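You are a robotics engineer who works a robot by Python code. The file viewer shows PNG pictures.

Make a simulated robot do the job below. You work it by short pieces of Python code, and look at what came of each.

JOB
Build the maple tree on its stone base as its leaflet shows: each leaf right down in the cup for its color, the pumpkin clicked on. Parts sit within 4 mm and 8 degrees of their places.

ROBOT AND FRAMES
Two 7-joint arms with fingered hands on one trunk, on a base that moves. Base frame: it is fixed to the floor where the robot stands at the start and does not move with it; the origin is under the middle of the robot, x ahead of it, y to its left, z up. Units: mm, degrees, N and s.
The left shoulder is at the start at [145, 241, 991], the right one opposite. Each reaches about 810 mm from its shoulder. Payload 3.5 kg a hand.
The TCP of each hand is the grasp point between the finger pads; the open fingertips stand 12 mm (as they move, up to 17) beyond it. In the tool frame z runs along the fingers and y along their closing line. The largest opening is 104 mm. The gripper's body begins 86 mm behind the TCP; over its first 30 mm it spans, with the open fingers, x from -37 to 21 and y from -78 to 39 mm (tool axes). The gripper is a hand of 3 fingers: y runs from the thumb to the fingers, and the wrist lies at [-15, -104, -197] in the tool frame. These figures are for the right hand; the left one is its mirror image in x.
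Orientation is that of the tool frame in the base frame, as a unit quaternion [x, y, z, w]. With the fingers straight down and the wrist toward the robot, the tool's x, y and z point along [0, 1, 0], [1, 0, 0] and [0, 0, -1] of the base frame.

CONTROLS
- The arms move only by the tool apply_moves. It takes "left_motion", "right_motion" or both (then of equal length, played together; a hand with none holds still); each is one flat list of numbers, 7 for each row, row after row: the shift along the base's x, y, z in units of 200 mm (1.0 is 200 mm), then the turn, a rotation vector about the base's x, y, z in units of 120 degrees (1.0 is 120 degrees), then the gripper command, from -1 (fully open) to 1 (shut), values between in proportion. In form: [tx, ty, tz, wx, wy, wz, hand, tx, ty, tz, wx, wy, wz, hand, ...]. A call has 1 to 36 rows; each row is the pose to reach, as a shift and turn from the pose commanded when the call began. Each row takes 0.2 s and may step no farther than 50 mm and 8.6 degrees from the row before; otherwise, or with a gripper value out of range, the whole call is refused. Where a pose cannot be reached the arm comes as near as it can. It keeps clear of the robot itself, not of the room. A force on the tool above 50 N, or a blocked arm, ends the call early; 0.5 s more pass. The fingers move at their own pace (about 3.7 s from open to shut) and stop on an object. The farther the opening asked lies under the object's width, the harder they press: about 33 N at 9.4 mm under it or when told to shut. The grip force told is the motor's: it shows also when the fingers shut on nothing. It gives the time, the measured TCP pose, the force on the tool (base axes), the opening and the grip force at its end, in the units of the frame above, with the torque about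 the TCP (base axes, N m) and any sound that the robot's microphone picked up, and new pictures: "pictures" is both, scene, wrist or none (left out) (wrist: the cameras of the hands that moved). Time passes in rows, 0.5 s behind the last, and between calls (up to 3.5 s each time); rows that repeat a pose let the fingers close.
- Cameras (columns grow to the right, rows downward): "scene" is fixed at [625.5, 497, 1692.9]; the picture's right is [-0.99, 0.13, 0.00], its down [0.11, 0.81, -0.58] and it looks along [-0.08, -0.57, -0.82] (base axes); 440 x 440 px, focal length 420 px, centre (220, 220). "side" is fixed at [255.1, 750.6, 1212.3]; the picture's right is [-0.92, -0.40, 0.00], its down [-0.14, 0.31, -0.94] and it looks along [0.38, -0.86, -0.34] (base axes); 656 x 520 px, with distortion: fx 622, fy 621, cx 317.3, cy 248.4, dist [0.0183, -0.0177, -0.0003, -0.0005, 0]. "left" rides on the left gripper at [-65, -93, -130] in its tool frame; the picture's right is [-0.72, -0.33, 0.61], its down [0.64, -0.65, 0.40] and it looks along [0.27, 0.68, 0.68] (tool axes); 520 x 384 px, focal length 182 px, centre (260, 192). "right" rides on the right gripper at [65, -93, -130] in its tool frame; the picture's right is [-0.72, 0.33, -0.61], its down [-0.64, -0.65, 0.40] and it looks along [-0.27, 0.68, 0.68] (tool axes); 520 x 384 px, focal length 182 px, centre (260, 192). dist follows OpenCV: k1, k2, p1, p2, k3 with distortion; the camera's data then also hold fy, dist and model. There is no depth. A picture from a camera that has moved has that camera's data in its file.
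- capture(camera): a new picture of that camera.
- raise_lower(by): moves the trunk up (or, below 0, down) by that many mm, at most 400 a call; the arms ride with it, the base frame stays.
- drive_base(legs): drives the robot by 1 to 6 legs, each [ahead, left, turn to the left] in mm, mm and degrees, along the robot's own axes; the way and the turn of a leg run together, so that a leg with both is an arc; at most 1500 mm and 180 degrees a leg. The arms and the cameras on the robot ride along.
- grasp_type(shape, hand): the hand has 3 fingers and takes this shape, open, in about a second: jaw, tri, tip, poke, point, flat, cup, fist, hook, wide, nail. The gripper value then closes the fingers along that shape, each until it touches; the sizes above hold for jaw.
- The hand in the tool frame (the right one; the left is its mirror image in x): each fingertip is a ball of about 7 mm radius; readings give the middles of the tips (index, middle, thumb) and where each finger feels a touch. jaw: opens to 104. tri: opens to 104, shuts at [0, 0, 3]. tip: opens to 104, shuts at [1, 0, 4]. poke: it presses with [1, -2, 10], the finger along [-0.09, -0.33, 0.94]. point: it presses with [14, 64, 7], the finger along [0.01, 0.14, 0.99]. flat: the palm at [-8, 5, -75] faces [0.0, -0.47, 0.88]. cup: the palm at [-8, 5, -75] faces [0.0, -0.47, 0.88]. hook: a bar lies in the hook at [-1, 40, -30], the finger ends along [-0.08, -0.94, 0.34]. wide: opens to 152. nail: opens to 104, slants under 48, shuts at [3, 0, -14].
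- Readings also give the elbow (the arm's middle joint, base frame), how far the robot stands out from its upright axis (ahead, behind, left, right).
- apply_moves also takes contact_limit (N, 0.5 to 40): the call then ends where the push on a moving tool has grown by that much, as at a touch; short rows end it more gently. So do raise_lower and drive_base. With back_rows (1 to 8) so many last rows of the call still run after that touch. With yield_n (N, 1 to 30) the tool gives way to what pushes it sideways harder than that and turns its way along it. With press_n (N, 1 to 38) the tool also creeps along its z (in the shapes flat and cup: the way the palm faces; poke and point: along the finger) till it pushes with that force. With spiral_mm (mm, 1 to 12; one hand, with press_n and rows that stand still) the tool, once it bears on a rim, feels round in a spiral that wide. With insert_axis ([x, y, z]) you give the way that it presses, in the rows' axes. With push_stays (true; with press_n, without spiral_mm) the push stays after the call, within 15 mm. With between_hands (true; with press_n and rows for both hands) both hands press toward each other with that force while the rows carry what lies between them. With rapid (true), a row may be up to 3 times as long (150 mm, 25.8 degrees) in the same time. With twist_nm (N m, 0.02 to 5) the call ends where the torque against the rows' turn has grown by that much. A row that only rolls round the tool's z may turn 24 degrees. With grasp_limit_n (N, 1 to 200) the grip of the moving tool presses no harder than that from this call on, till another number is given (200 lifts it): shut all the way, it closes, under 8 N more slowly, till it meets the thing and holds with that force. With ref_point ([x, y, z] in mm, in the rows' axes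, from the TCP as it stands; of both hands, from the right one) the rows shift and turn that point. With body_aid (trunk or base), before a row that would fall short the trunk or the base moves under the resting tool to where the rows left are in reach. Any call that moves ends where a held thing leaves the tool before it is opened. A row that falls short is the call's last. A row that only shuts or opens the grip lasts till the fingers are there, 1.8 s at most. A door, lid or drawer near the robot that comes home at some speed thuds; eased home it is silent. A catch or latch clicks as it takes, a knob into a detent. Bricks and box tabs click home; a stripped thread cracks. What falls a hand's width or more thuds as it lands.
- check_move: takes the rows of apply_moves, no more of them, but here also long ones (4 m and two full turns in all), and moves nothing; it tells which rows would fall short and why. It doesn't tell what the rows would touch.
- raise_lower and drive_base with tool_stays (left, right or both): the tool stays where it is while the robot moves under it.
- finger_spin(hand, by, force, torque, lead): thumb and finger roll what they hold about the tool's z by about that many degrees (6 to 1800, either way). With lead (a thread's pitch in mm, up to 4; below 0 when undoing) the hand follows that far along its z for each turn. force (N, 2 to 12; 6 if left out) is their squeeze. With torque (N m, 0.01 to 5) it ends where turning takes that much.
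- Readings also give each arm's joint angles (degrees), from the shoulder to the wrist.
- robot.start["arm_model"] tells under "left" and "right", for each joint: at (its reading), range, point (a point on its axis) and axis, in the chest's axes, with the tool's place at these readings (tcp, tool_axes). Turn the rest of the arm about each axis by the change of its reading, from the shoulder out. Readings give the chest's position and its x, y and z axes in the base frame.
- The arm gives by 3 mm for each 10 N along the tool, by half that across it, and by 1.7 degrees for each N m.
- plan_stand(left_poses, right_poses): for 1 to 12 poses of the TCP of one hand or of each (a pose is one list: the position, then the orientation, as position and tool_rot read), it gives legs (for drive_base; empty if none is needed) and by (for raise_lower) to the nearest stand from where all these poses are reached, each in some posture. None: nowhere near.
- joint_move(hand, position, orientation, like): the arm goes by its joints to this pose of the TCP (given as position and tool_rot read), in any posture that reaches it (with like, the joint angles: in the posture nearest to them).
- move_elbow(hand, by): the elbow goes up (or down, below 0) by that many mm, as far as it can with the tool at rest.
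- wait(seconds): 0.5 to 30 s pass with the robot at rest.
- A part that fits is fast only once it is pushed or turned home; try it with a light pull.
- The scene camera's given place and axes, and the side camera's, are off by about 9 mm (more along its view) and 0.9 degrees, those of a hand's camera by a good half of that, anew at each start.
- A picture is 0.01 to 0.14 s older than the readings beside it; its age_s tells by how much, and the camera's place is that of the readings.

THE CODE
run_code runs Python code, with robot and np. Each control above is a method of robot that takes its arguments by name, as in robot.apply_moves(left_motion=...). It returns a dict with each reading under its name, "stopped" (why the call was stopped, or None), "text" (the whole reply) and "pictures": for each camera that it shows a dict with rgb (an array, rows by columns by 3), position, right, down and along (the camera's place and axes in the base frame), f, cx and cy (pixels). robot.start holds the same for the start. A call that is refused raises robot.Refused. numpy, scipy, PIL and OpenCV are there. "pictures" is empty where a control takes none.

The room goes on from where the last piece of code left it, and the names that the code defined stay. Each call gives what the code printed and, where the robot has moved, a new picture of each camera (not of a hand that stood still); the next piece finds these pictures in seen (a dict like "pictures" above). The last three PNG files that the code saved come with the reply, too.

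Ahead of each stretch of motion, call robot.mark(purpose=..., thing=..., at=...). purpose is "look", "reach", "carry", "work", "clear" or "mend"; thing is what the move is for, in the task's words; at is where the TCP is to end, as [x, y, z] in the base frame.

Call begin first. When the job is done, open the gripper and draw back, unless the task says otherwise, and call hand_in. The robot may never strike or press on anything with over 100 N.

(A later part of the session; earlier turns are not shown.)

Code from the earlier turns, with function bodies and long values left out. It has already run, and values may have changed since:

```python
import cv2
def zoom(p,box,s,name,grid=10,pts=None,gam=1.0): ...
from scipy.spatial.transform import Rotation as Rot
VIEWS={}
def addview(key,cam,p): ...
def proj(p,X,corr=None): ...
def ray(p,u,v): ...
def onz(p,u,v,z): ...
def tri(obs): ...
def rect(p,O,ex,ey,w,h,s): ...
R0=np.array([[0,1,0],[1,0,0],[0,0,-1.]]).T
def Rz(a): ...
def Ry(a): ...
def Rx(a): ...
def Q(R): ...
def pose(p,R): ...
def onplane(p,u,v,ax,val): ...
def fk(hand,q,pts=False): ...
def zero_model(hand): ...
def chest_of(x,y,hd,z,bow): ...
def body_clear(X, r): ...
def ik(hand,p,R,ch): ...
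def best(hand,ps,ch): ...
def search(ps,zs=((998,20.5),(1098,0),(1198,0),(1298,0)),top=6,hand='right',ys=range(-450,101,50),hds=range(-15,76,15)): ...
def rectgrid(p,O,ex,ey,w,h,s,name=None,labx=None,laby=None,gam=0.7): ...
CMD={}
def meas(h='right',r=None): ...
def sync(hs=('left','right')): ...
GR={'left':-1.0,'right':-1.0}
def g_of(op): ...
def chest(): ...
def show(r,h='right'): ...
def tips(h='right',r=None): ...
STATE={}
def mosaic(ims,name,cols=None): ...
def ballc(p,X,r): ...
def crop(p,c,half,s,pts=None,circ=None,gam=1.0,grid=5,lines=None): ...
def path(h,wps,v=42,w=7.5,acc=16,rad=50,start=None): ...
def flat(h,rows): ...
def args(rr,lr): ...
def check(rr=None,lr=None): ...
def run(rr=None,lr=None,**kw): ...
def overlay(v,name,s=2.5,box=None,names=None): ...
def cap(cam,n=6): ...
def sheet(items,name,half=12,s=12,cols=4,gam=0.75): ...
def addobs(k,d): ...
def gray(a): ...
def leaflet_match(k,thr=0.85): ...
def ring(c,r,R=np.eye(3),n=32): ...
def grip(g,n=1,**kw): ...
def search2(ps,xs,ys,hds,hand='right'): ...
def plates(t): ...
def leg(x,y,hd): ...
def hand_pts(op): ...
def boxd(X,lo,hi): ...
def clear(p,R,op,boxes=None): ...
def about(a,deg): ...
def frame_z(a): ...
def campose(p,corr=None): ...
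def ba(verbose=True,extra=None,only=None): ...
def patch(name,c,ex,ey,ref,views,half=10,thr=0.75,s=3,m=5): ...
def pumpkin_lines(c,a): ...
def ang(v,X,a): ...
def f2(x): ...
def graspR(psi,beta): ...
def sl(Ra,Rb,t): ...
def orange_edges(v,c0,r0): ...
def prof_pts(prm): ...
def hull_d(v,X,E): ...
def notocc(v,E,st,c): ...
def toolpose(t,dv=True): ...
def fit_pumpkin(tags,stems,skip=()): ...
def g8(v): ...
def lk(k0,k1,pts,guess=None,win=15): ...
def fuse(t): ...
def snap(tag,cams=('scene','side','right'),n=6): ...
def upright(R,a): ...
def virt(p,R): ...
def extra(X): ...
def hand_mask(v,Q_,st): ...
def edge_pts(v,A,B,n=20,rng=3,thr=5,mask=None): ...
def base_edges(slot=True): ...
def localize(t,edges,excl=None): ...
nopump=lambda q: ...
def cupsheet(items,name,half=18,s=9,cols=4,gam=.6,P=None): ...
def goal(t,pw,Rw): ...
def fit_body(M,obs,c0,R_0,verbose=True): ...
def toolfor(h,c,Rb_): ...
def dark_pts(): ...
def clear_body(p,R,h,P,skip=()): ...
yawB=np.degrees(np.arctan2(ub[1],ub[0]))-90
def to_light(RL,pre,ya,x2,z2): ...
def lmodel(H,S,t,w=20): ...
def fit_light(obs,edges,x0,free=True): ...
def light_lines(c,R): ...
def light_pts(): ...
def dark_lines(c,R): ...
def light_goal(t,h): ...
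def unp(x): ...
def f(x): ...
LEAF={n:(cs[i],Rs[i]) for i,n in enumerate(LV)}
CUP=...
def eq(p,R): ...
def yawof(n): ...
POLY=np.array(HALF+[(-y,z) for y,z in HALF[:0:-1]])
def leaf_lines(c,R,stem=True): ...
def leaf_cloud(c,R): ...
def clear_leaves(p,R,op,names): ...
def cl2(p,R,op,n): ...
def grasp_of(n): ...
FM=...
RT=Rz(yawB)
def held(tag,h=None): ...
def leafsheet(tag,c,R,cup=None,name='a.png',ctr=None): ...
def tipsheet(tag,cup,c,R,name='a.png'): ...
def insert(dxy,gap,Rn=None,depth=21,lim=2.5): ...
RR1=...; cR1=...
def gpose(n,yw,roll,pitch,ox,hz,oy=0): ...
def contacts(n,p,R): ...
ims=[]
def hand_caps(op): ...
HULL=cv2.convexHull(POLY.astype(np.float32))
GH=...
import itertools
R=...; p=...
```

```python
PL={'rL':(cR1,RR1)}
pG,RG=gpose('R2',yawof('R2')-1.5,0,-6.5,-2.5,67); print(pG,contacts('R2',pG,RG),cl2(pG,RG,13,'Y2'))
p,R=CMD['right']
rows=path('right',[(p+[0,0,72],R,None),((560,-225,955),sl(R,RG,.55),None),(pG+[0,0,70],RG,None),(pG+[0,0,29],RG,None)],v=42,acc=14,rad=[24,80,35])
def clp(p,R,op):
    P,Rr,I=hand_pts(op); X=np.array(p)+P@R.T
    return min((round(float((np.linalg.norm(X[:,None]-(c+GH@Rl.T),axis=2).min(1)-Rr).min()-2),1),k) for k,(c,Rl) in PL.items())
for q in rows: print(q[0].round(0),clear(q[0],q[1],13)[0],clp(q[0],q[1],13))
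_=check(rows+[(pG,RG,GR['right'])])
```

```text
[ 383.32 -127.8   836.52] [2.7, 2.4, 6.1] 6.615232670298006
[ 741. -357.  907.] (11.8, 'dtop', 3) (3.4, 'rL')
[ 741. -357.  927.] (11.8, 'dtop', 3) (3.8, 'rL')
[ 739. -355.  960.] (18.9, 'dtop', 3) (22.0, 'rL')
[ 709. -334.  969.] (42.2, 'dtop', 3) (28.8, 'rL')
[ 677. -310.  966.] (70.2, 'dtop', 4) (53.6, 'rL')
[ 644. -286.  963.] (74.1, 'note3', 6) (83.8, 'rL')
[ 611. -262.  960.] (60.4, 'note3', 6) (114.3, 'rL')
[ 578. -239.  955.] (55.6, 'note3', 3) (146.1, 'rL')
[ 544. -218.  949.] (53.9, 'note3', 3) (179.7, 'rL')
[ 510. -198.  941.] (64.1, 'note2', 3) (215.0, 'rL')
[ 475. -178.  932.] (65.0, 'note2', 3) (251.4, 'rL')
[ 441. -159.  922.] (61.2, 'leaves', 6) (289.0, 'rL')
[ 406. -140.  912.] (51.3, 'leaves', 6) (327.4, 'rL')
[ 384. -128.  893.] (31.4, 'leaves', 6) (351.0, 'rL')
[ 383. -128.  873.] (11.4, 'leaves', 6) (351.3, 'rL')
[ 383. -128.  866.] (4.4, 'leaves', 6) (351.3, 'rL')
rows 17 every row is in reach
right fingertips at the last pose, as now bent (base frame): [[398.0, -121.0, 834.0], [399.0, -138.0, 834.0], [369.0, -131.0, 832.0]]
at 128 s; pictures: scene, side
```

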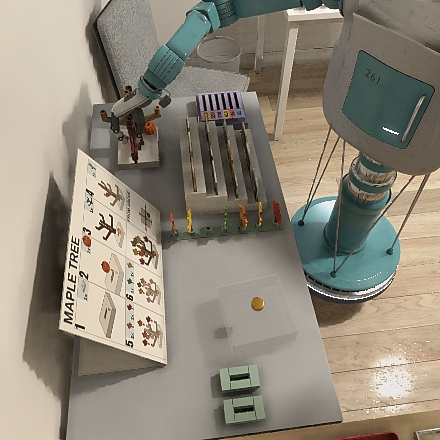

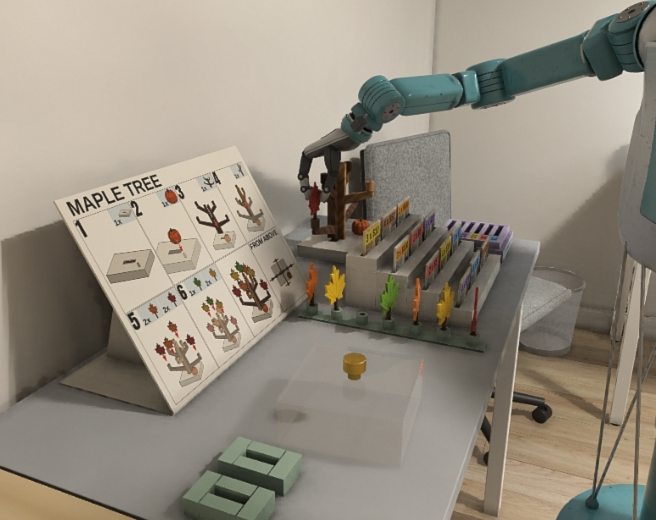

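```python
robot.mark(purpose='reach',thing='second red leaf',at=[float(x) for x in pG.round(0)])
r=run(rows)
snap('46')
leafsheet('46',*LEAF['R2'],ctr=LEAF['R2'][0]+[0,0,48])
ims=[]
for cam,half,s in(('side',30,11),('scene',22,15)):
    v=VIEWS[cam+'46'];q=proj(v,CUP['rL']+[0,0,30])
    ims+=[crop(v,q,half,s,gam=.7),crop(v,q,half,s,gam=.7,lines=leaf_lines(*PL['rL']))]
mosaic(ims,'b.png',2)
print(toolpose('46')[0]-pG)
```

```text
t 131.6 stopped None 
  right [ 383.  -129.5  866.4] rot [ 0.57 -6.57  7.38] F [0.3, 0.9, -0.3] M [0.0, -0.01, 0.0] open 12.4 grip 0.0
  q [80.4, 10.3, -101.9, 109.4, 34.7, -109.9, 126.5] elbow [445.9, -365.2, 1099.1] tips [[5.8, 14.1, 4.7], [-10.6, 14.0, 4.6], [0.3, -15.2, 3.4]]
   right joints allow a turn about the tool's z of : [50.0, -110.0]
  err right [-0.32 -1.7   0.88]
[-0.49 -1.77 30.13]
at 132 s; pictures: scene, right, side, a.png, b.png
```

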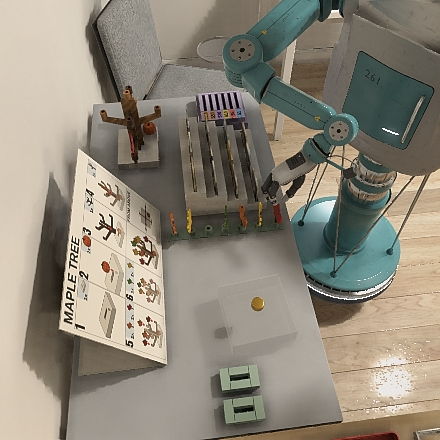

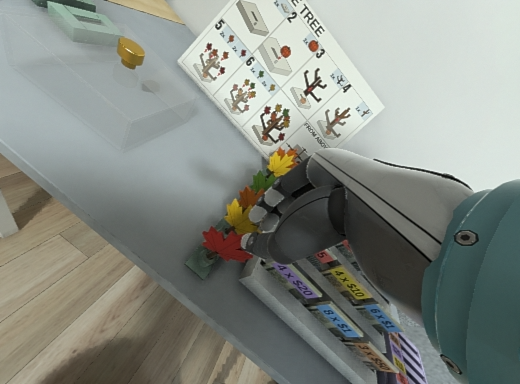

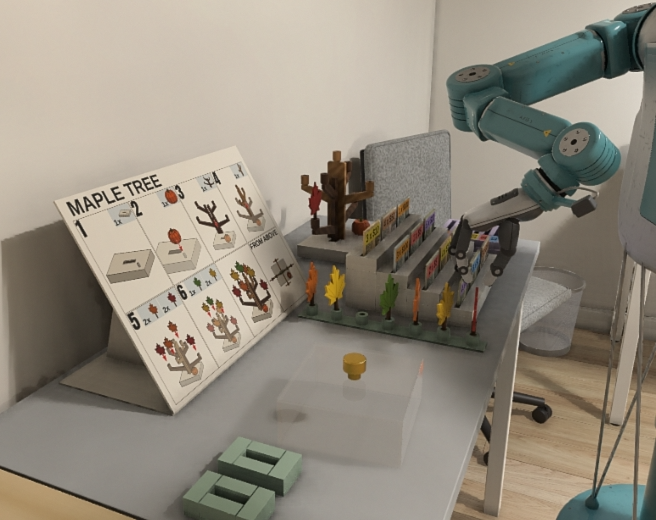

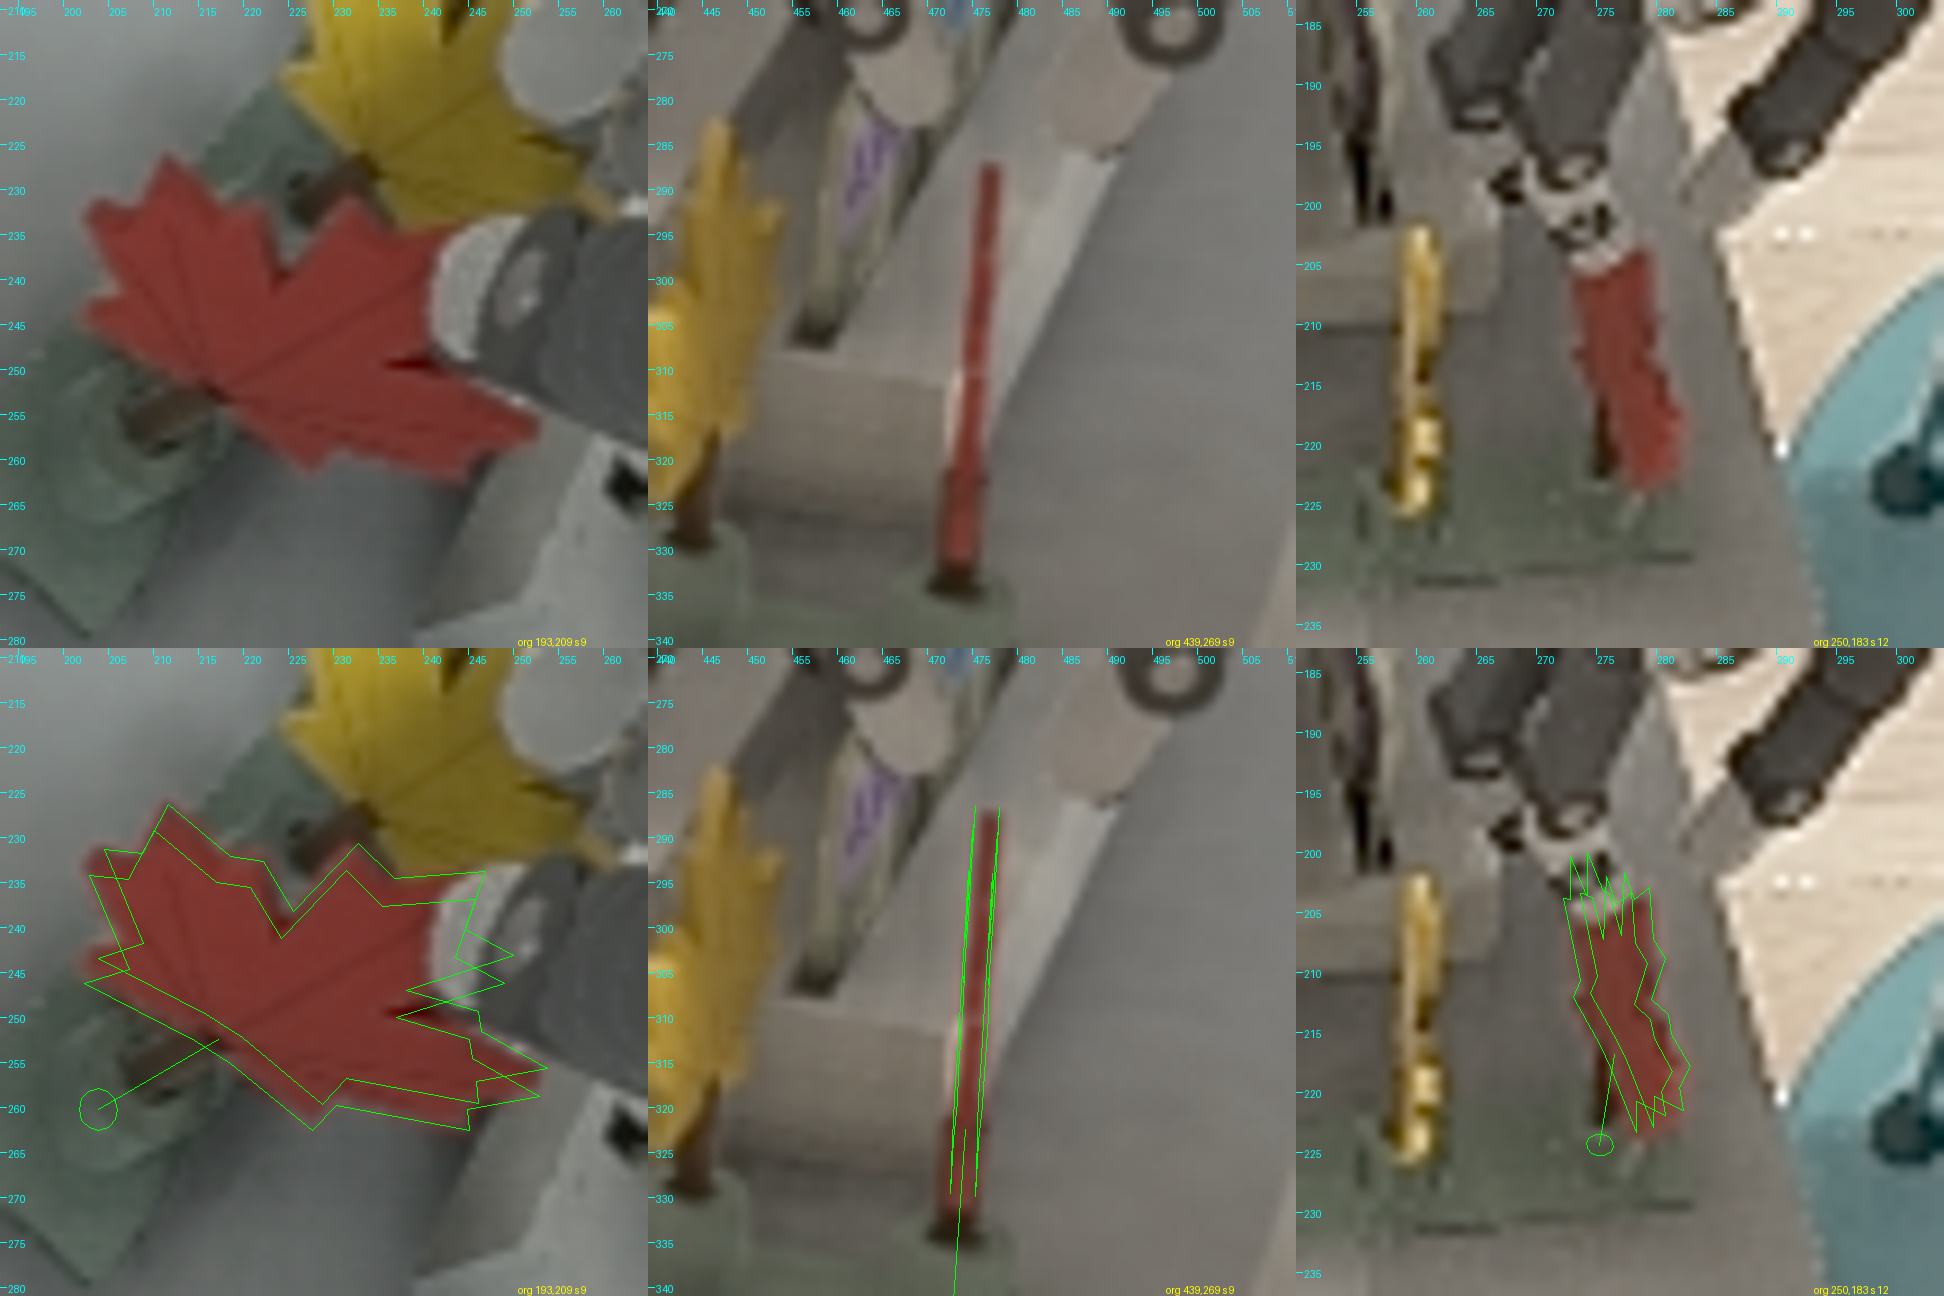

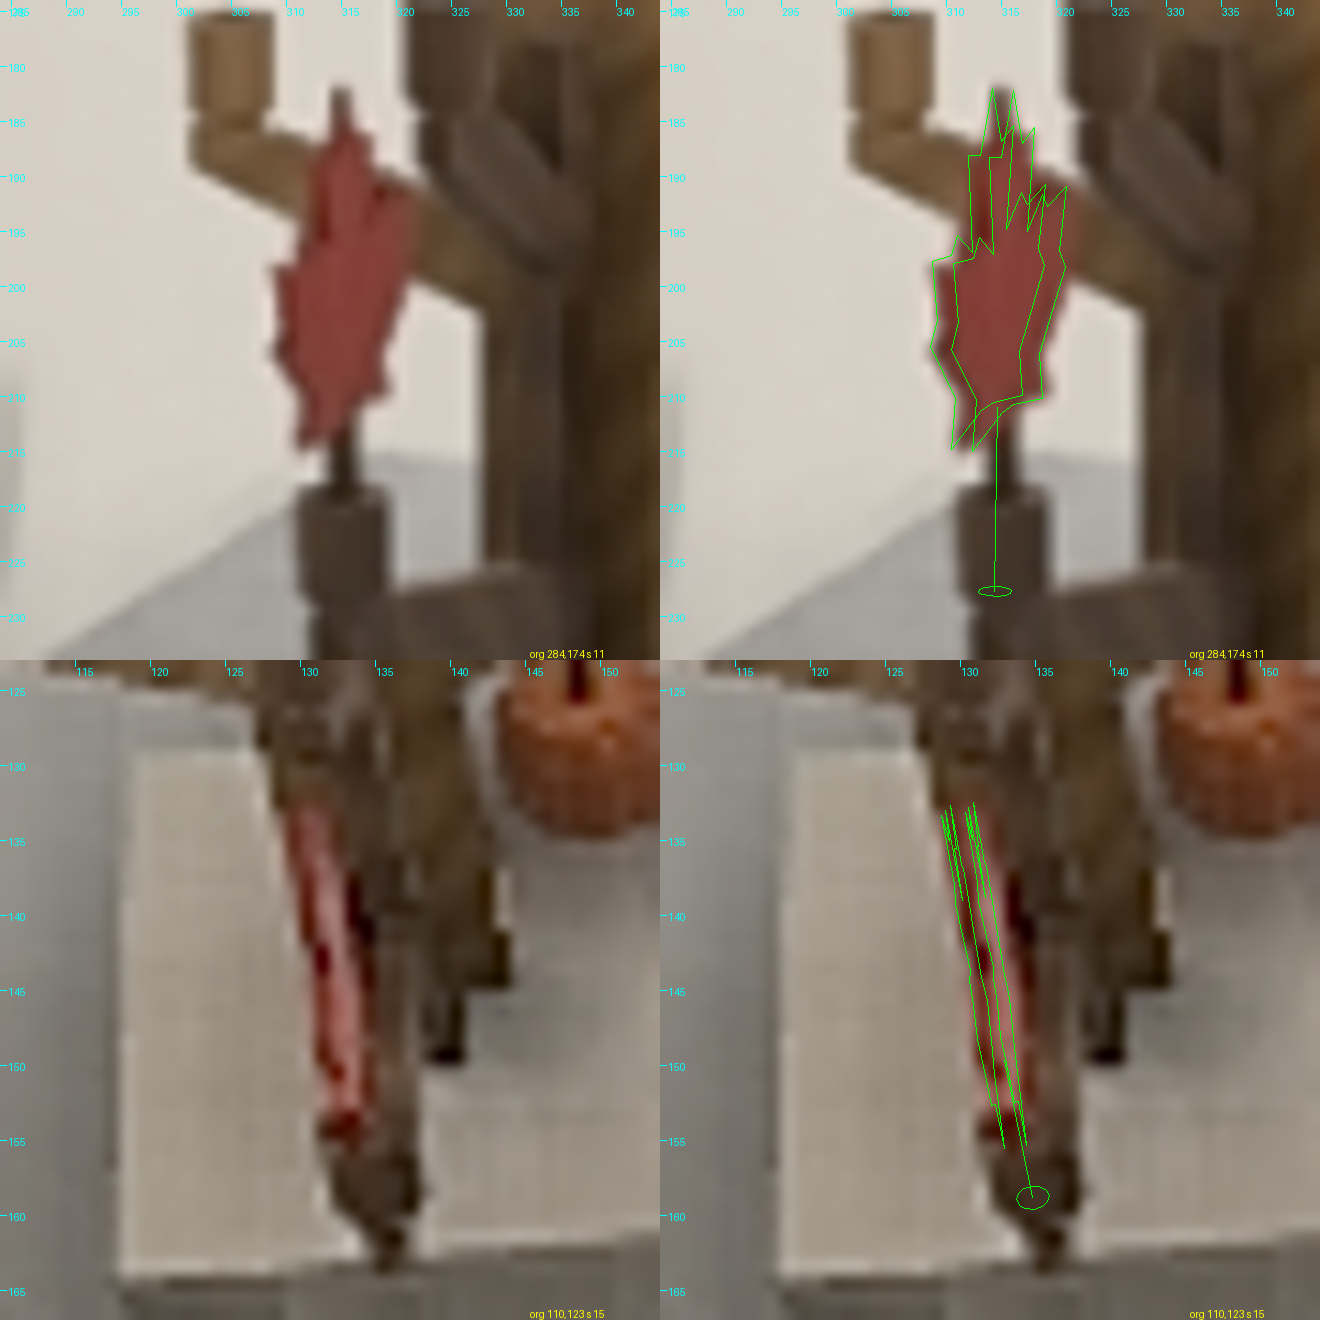

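```python
pc,Rc_=goal('46',pG+[0,-.3,0],RG)
r=run(path('right',[(pc,CMD['right'][1],None)],v=14,acc=8))
snap('47'); p,R=toolpose('47'); print(p-pG,contacts('R2',p,R))
leafsheet('47',*LEAF['R2'],ctr=LEAF['R2'][0]+[8,0,55])
```

```text
t 132.7 stopped None 
  right [ 384.2 -127.3  834.4] rot [ 0.57 -6.57  7.38] F [-0.2, -0.6, -0.4] M [0.0, 0.0, 0.0] open 12.4 grip 0.1
  q [77.4, 9.5, -104.1, 105.6, 31.4, -106.9, 126.7] elbow [438.0, -364.9, 1079.9] tips [[5.8, 14.1, 4.7], [-10.6, 14.0, 4.6], [0.3, -15.2, 3.4]]
   right joints allow a turn about the tool's z of : [50.0, -110.0]
  err right [ 0.39 -0.97 -0.99]
[ 0.59  0.61 -1.77] [1.9, 2.6, 7.3]
at 133 s; pictures: scene, right, side, a.png
```

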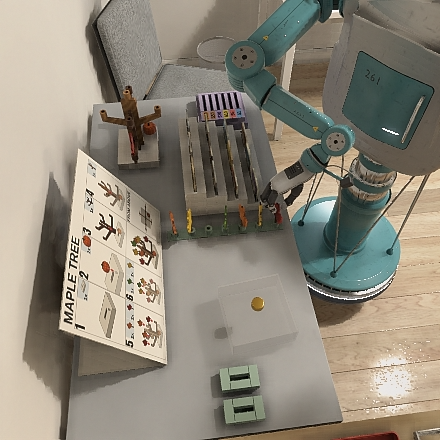

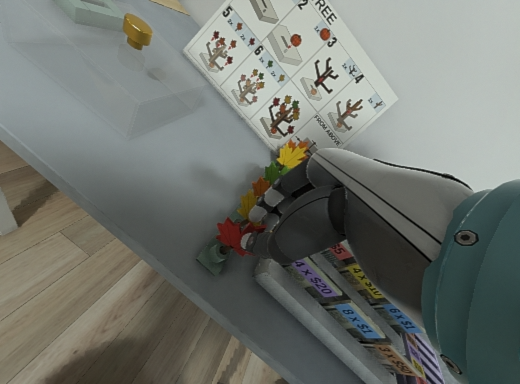

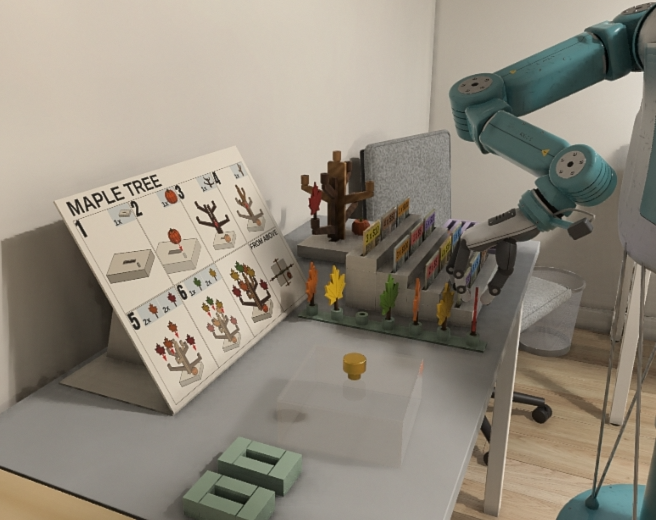

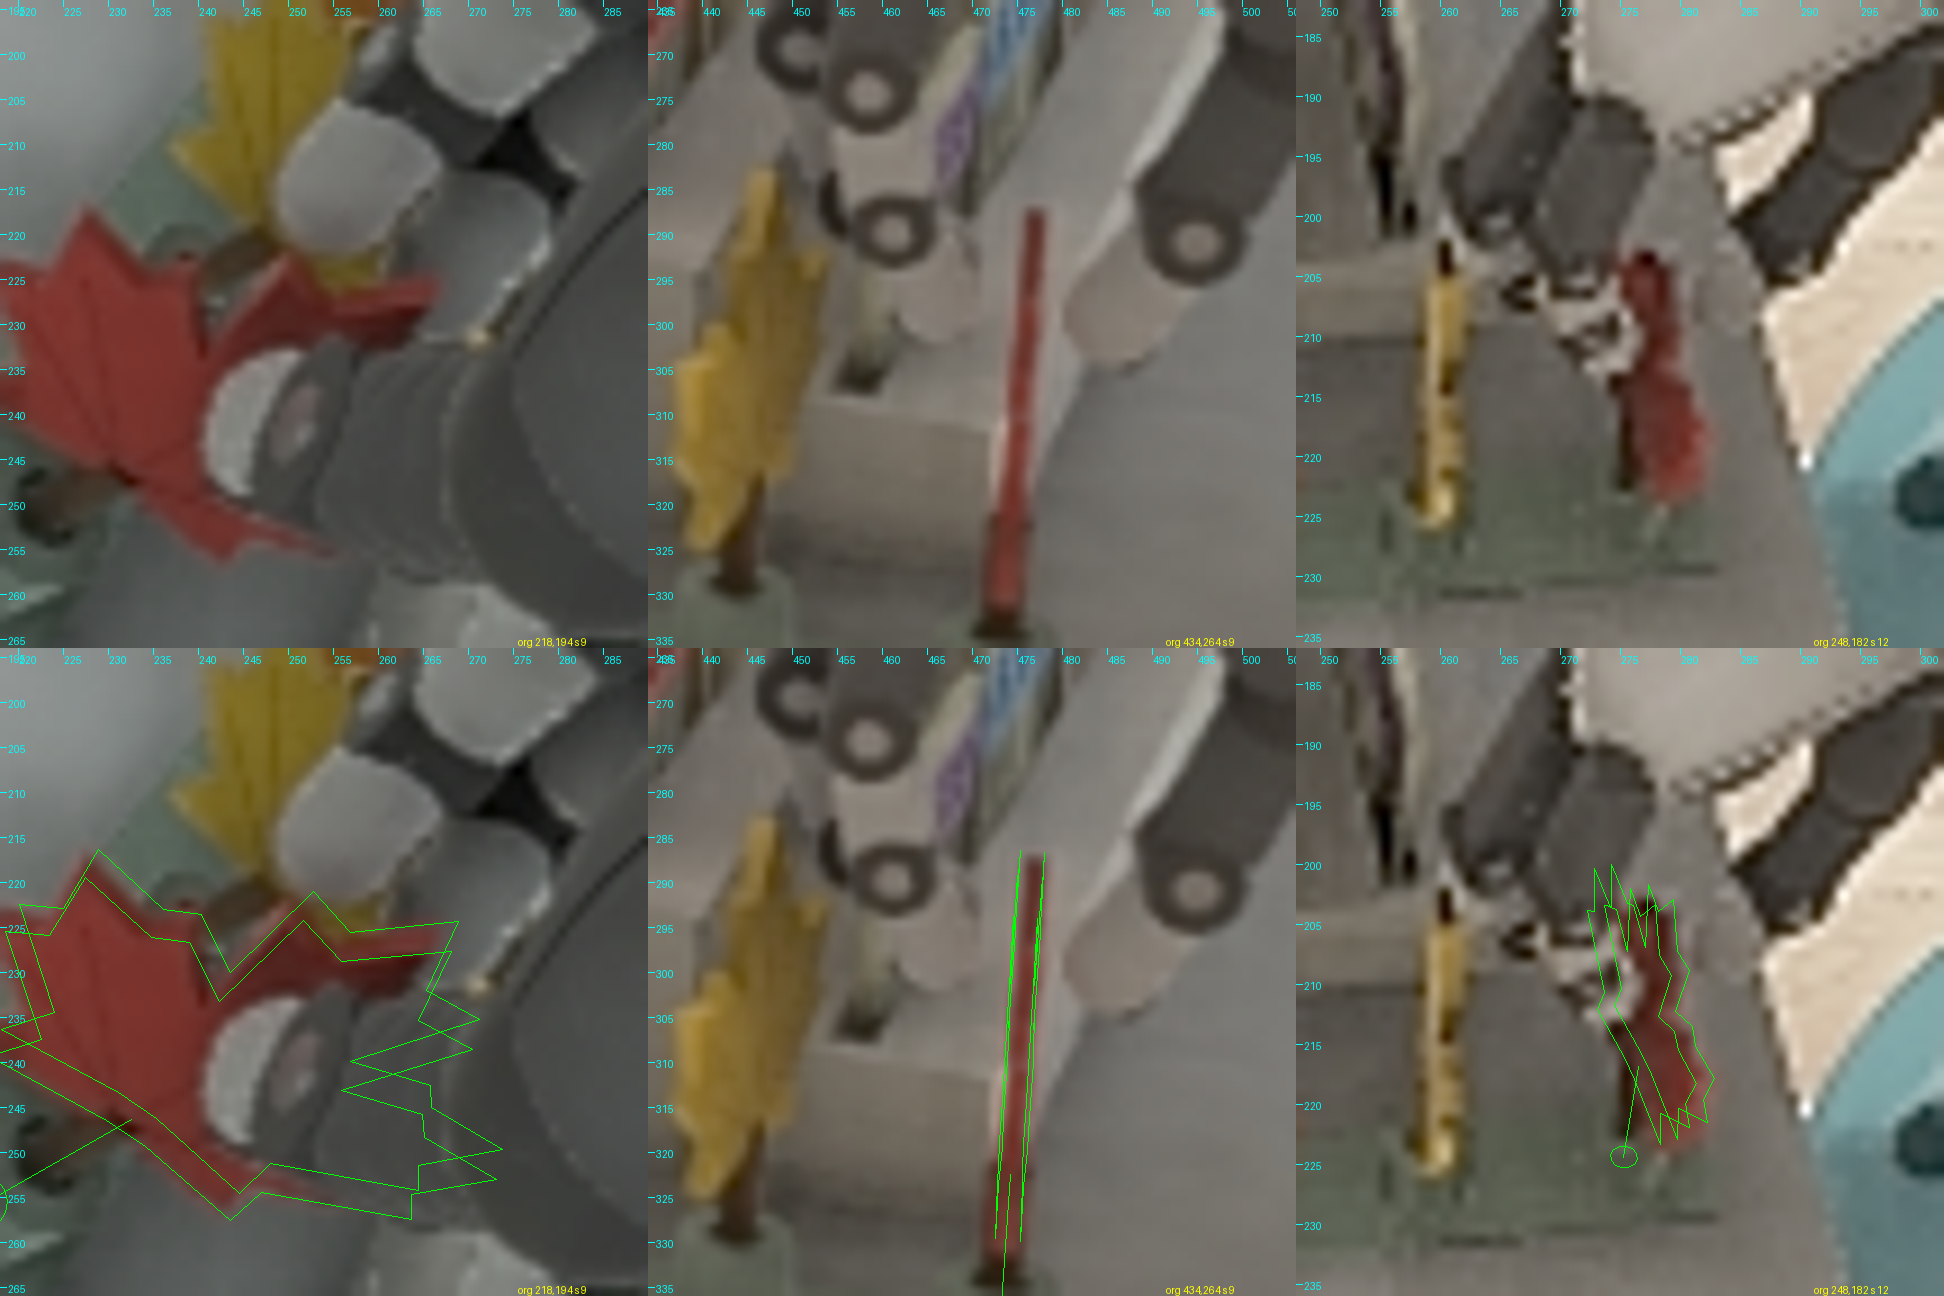

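```python
r=grip(1.0,2,grasp_limit_n=8)
snap('48'); p,R=toolpose('48'); print(p-pG,contacts('R2',p,R))
leafsheet('48',*LEAF['R2'],ctr=LEAF['R2'][0]+[0,0,45])
```

```text
t 134.1 stopped None 
  right [ 384.3 -127.4  834.5] rot [ 0.57 -6.57  7.38] F [-0.4, -0.5, 0.5] M [0.01, 0.0, 0.0] open 0.1 grip 8.1
  q [77.4, 9.6, -104.1, 105.7, 31.4, -106.9, 126.7] elbow [438.0, -364.9, 1079.9] tips [[6.2, 7.8, 3.7], [-11.0, 7.8, 4.1], [-0.3, -7.1, 2.7]]
   left_mean force : [-0.14, -0.1, 0.31]
   right_mean force : [0.13, -0.05, 0.27]
   right_touch : [[5.6, 2.8, 3.6], [-10.4, 1.2, 3.0], [-0.2, -1.6, 4.6]]
   right joints allow a turn about the tool's z of : [50.0, -110.0]
  err right [ 0.49 -1.07 -0.89]
[ 0.71  0.53 -1.66] [2.0, 2.5, 7.4]
at 134 s; pictures: scene, right, side, a.png
```

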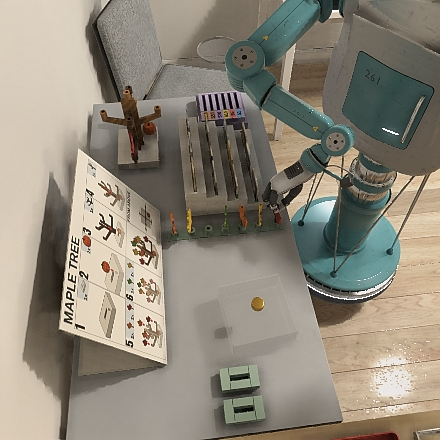

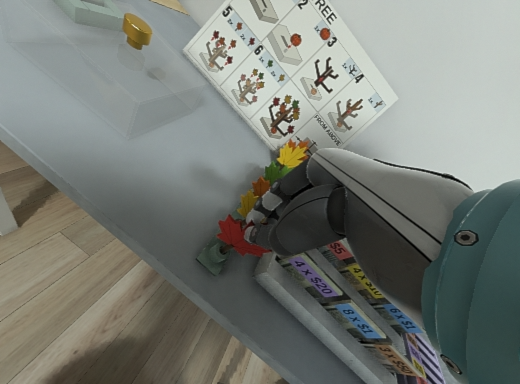

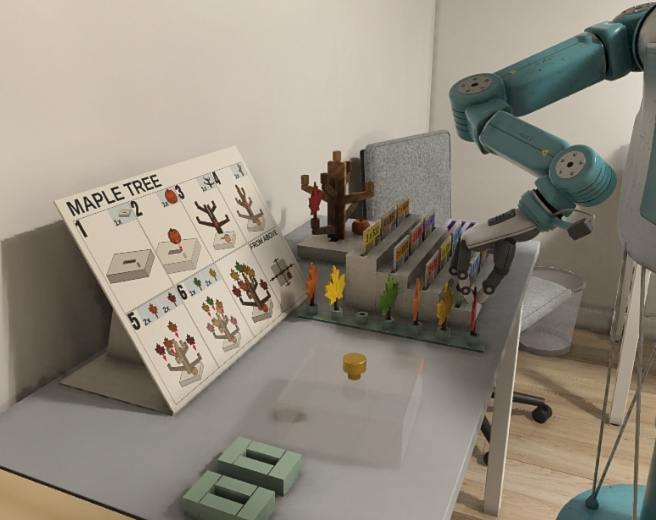

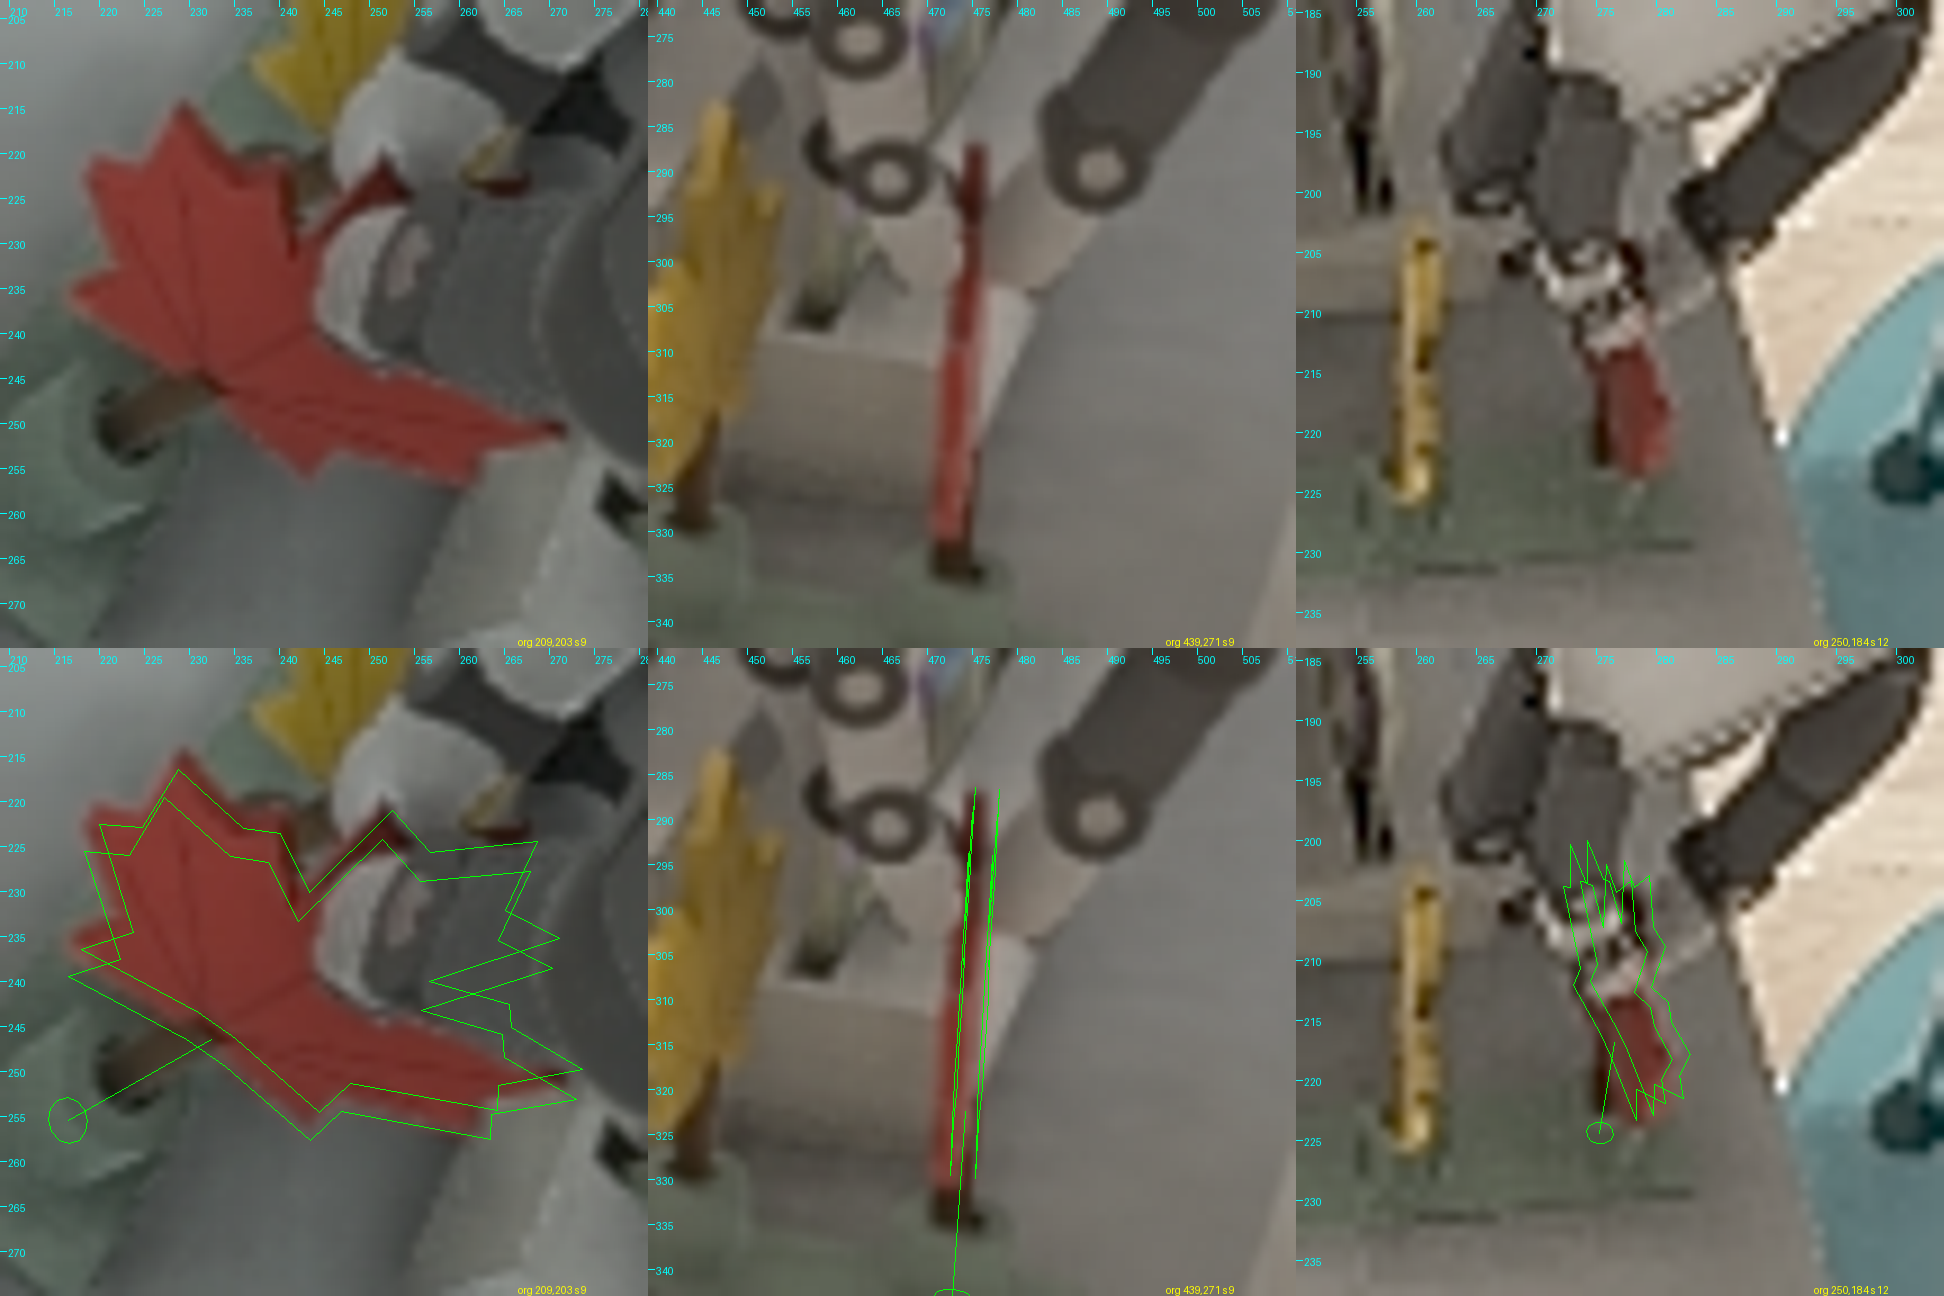

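```python
p,R=toolpose('48'); c0=LEAF['R2'][0]+[.4,0,0]; R_=Rz(6)@Ry(2.3); hF=((c0-p)@R,R.T@R_)
pD,RD=toolfor(hF,CUP['rR']+[0,0,-3],RT); print(pD,clear(pD,RD,14))
robot.mark(purpose='carry',thing='second red leaf',at=[float(x) for x in pD.round(0)])
p,R=CMD['right']
rows=[(p+[.03*z,0,z],R,1.0) for z in(3,9,17,28,45,68)]
rows+=[(p+[6,-10,92],R,1.0),(p+[12,-24,108],R,1.0),(p+[15,-31,114],R,1.0)]
r=run(rows); snap('49'); c,Rl=held('49'); leafsheet('49',c,Rl,ctr=c+[0,0,34])
```

```text
[ 736.58 -574.31  916.4 ] [(23.4, 'dtop', 0), (49.1, 'dlow', 6), (82.3, 'ltop', 2)]
t 136.5 stopped None 
  right [ 397.9 -158.8  949.8] rot [ 0.57 -6.41  7.38] F [0.6, 0.5, -1.0] M [0.04, 0.04, -0.02] open 0.1 grip 8.4
  q [100.0, 15.2, -104.7, 121.2, 53.3, -107.5, 133.0] elbow [469.3, -380.2, 1199.6] tips [[6.2, 7.8, 3.7], [-11.0, 7.8, 4.1], [-0.3, -7.1, 2.7]]
   right_touch : [[5.6, 3.5, 3.3], [-10.7, 1.2, 2.3], [-0.2, -1.7, 3.5]]
   right joints allow a turn about the tool's z of : [50.0, -100.0]
  err right [-0.91 -1.47  0.41]
at 137 s; pictures: scene, right, side, a.png
```

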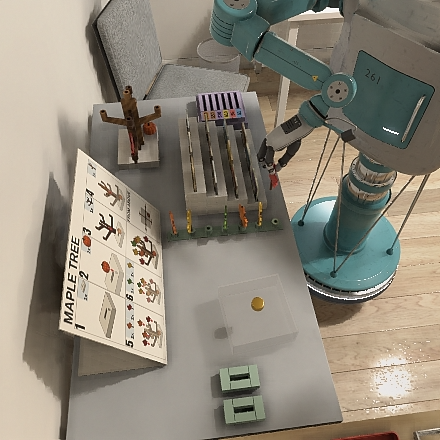

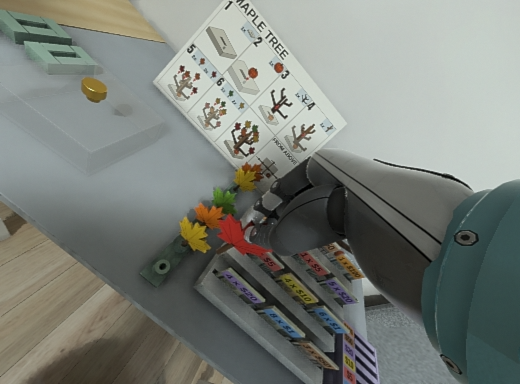

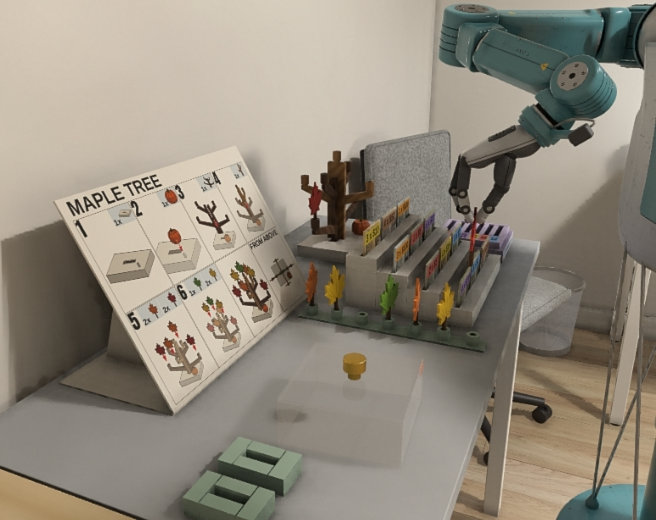

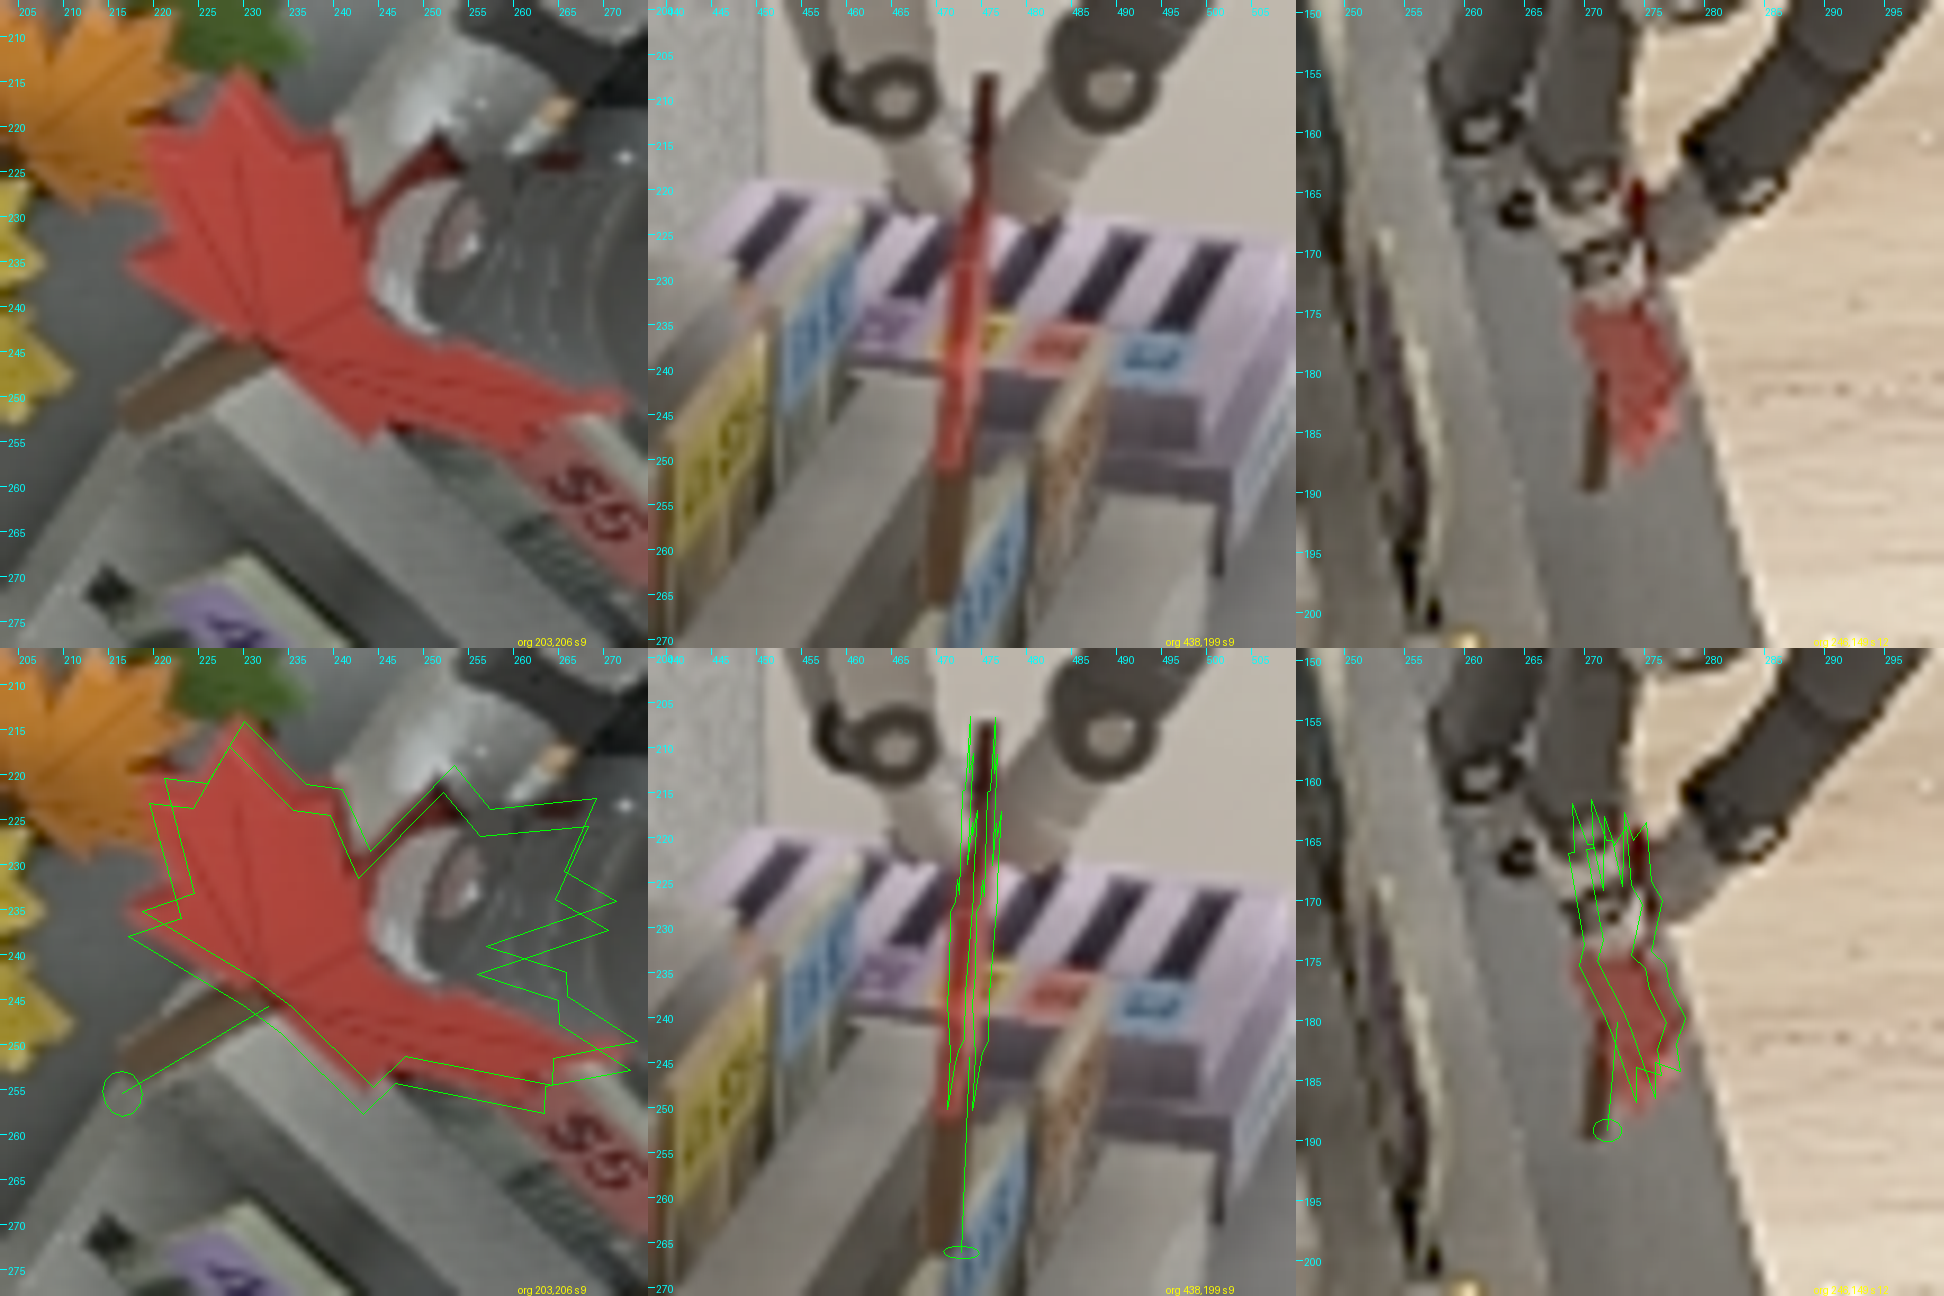

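```python
FM.update({'A2':[-1.7,-30,54.5],'B2':[-1.7,-30.5,38.5],'C2':[-1.7,-19,17],'A':[-1.7,30,54.5],'B':[-1.7,30.5,38.5],'C':[-1.7,19,17],'tipf':[-1.7,0,78.5],'D':[-1.7,12,69.5]})
def refit(tag,obs):
    global hF
    c,Rl=held(tag); o={k+tag:v for k,v in obs.items()}
    c,Rl=fit_body(FM,o,c,Rl); p,R=toolpose(tag)
    eo={k:v['end'] for k,v in o.items() if 'end' in v}
    if len(eo)>1: print('end tri',tri(eo),'fit',c+Rl@[0,0,-15])
    hF=((c-p)@R,R.T@Rl); return c,Rl
c,Rl=refit('49',{'right':{'end':(218.3,251.8),'A':(228.3,216),'B':(218.3,222.2),'C':(216.6,236),'A2':(272.3,251.8),'B2':(261.5,256.5),'C2':(243.6,255.8)},'side':{'tip':(475.6,207),'end':(470.5,266)},'scene':{'end':(270.7,189)}})
leafsheet('49',c,Rl,ctr=c+[0,0,34])
LP=np.array([[0,0,-15],[0,30,45],[0,-30,45],[0,19,17],[0,-19,17]],float)
RT2=Rz(yawB-1)
pH,RH=toolfor(hF,CUP['rR']+[0,0,15+6],RT2); print(pH,Rot.from_matrix(RH@R0.T).as_euler('ZYX',degrees=True))
R=CMD['right'][1]
rows=path('right',[((480,-380,995),sl(R,RH,.5),None),((610,-560,990),RH,None),(pH+[0,-4,35],RH,None),(pH,RH,None)],v=40,acc=12,rad=[80,60,25])
for q in rows: print(q[0].round(0),clear(q[0],q[1],4)[0],clear_body(q[0],q[1],hF,LP))
_=check(rows+[(pH-[0,0,25],RH,1.0)])
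```

```text
body [ 399.31 -160.24  883.32] euler zyx [ 5.91 -0.73 -0.31] res [-0.8  0.8 -0.8 -0.   0.5 -0.2  0.8 -0.1  0.1  0.1  1.3 -0.2 -0.2 -0.2  0.4  0.2 -0.1  0.1  0.   0.7]
end tri [ 399.72 -160.68  869.25] fit [ 399.51 -160.3   868.32]
[ 737.2  -575.76  940.28] [-0.36 -5.7   0.52]
[ 401. -164.  951.] (90.0, 'leaves', 6) (15.5, 'leaves')
[ 407. -181.  954.] (94.9, 'leaves', 6) (24.5, 'leaves')
[ 417. -208.  960.] (106.6, 'leaves', 0) (48.3, 'leaves')
[ 430. -243.  967.] (115.9, 'note1', 3) (51.3, 'note1')
[ 443. -279.  974.] (119.8, 'note2', 3) (50.1, 'note1')
[ 457. -315.  982.] (119.3, 'note2', 3) (52.7, 'note1')
[ 472. -351.  988.] (118.7, 'note2', 3) (57.4, 'note1')
[ 489. -385.  991.] (117.6, 'note2', 3) (51.2, 'note2')
[ 509. -419.  993.] (111.8, 'note3', 3) (43.4, 'note2')
[ 531. -451.  993.] (101.8, 'note3', 3) (40.8, 'note2')
[ 554. -483.  992.] (95.8, 'note3', 0) (32.0, 'note3')
[ 577. -514.  991.] (100.0, 'larms', 0) (45.4, 'note3')
[ 604. -542.  990.] (97.9, 'larms', 0) (70.6, 'larms')
[ 638. -561.  987.] (89.0, 'dtop', 0) (70.5, 'larms')
[ 676. -570.  982.] (59.9, 'dtop', 0) (49.6, 'dtop')
[ 713. -576.  978.] (43.3, 'dtop', 0) (20.1, 'dtop')
[ 736. -578.  964.] (34.8, 'dtop', 0) (7.5, 'dtop')
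[ 737. -576.  946.] (26.1, 'dtop', 0) (3.9, 'dtop')
[ 737. -576.  940.] (24.8, 'dtop', 0) (-1.0, 'dlow')
rows 20 right hand would fall short: row 6, 7, 8, 9, 10, 11, 12, 13, 14, 15 (row 6: joint 4 at its end (1 is at the shoulder); short by 29.0 mm and 0.0 degrees; another posture of the arm reaches the last pose; with body_aid the robot looks for a place from which the rows are in reach)
right fingertips at the last pose, as now bent (base frame): [[745.0, -571.0, 912.0], [745.0, -588.0, 912.0], [730.0, -577.0, 912.0]]
at 137 s; pictures: scene, side, a.png
```

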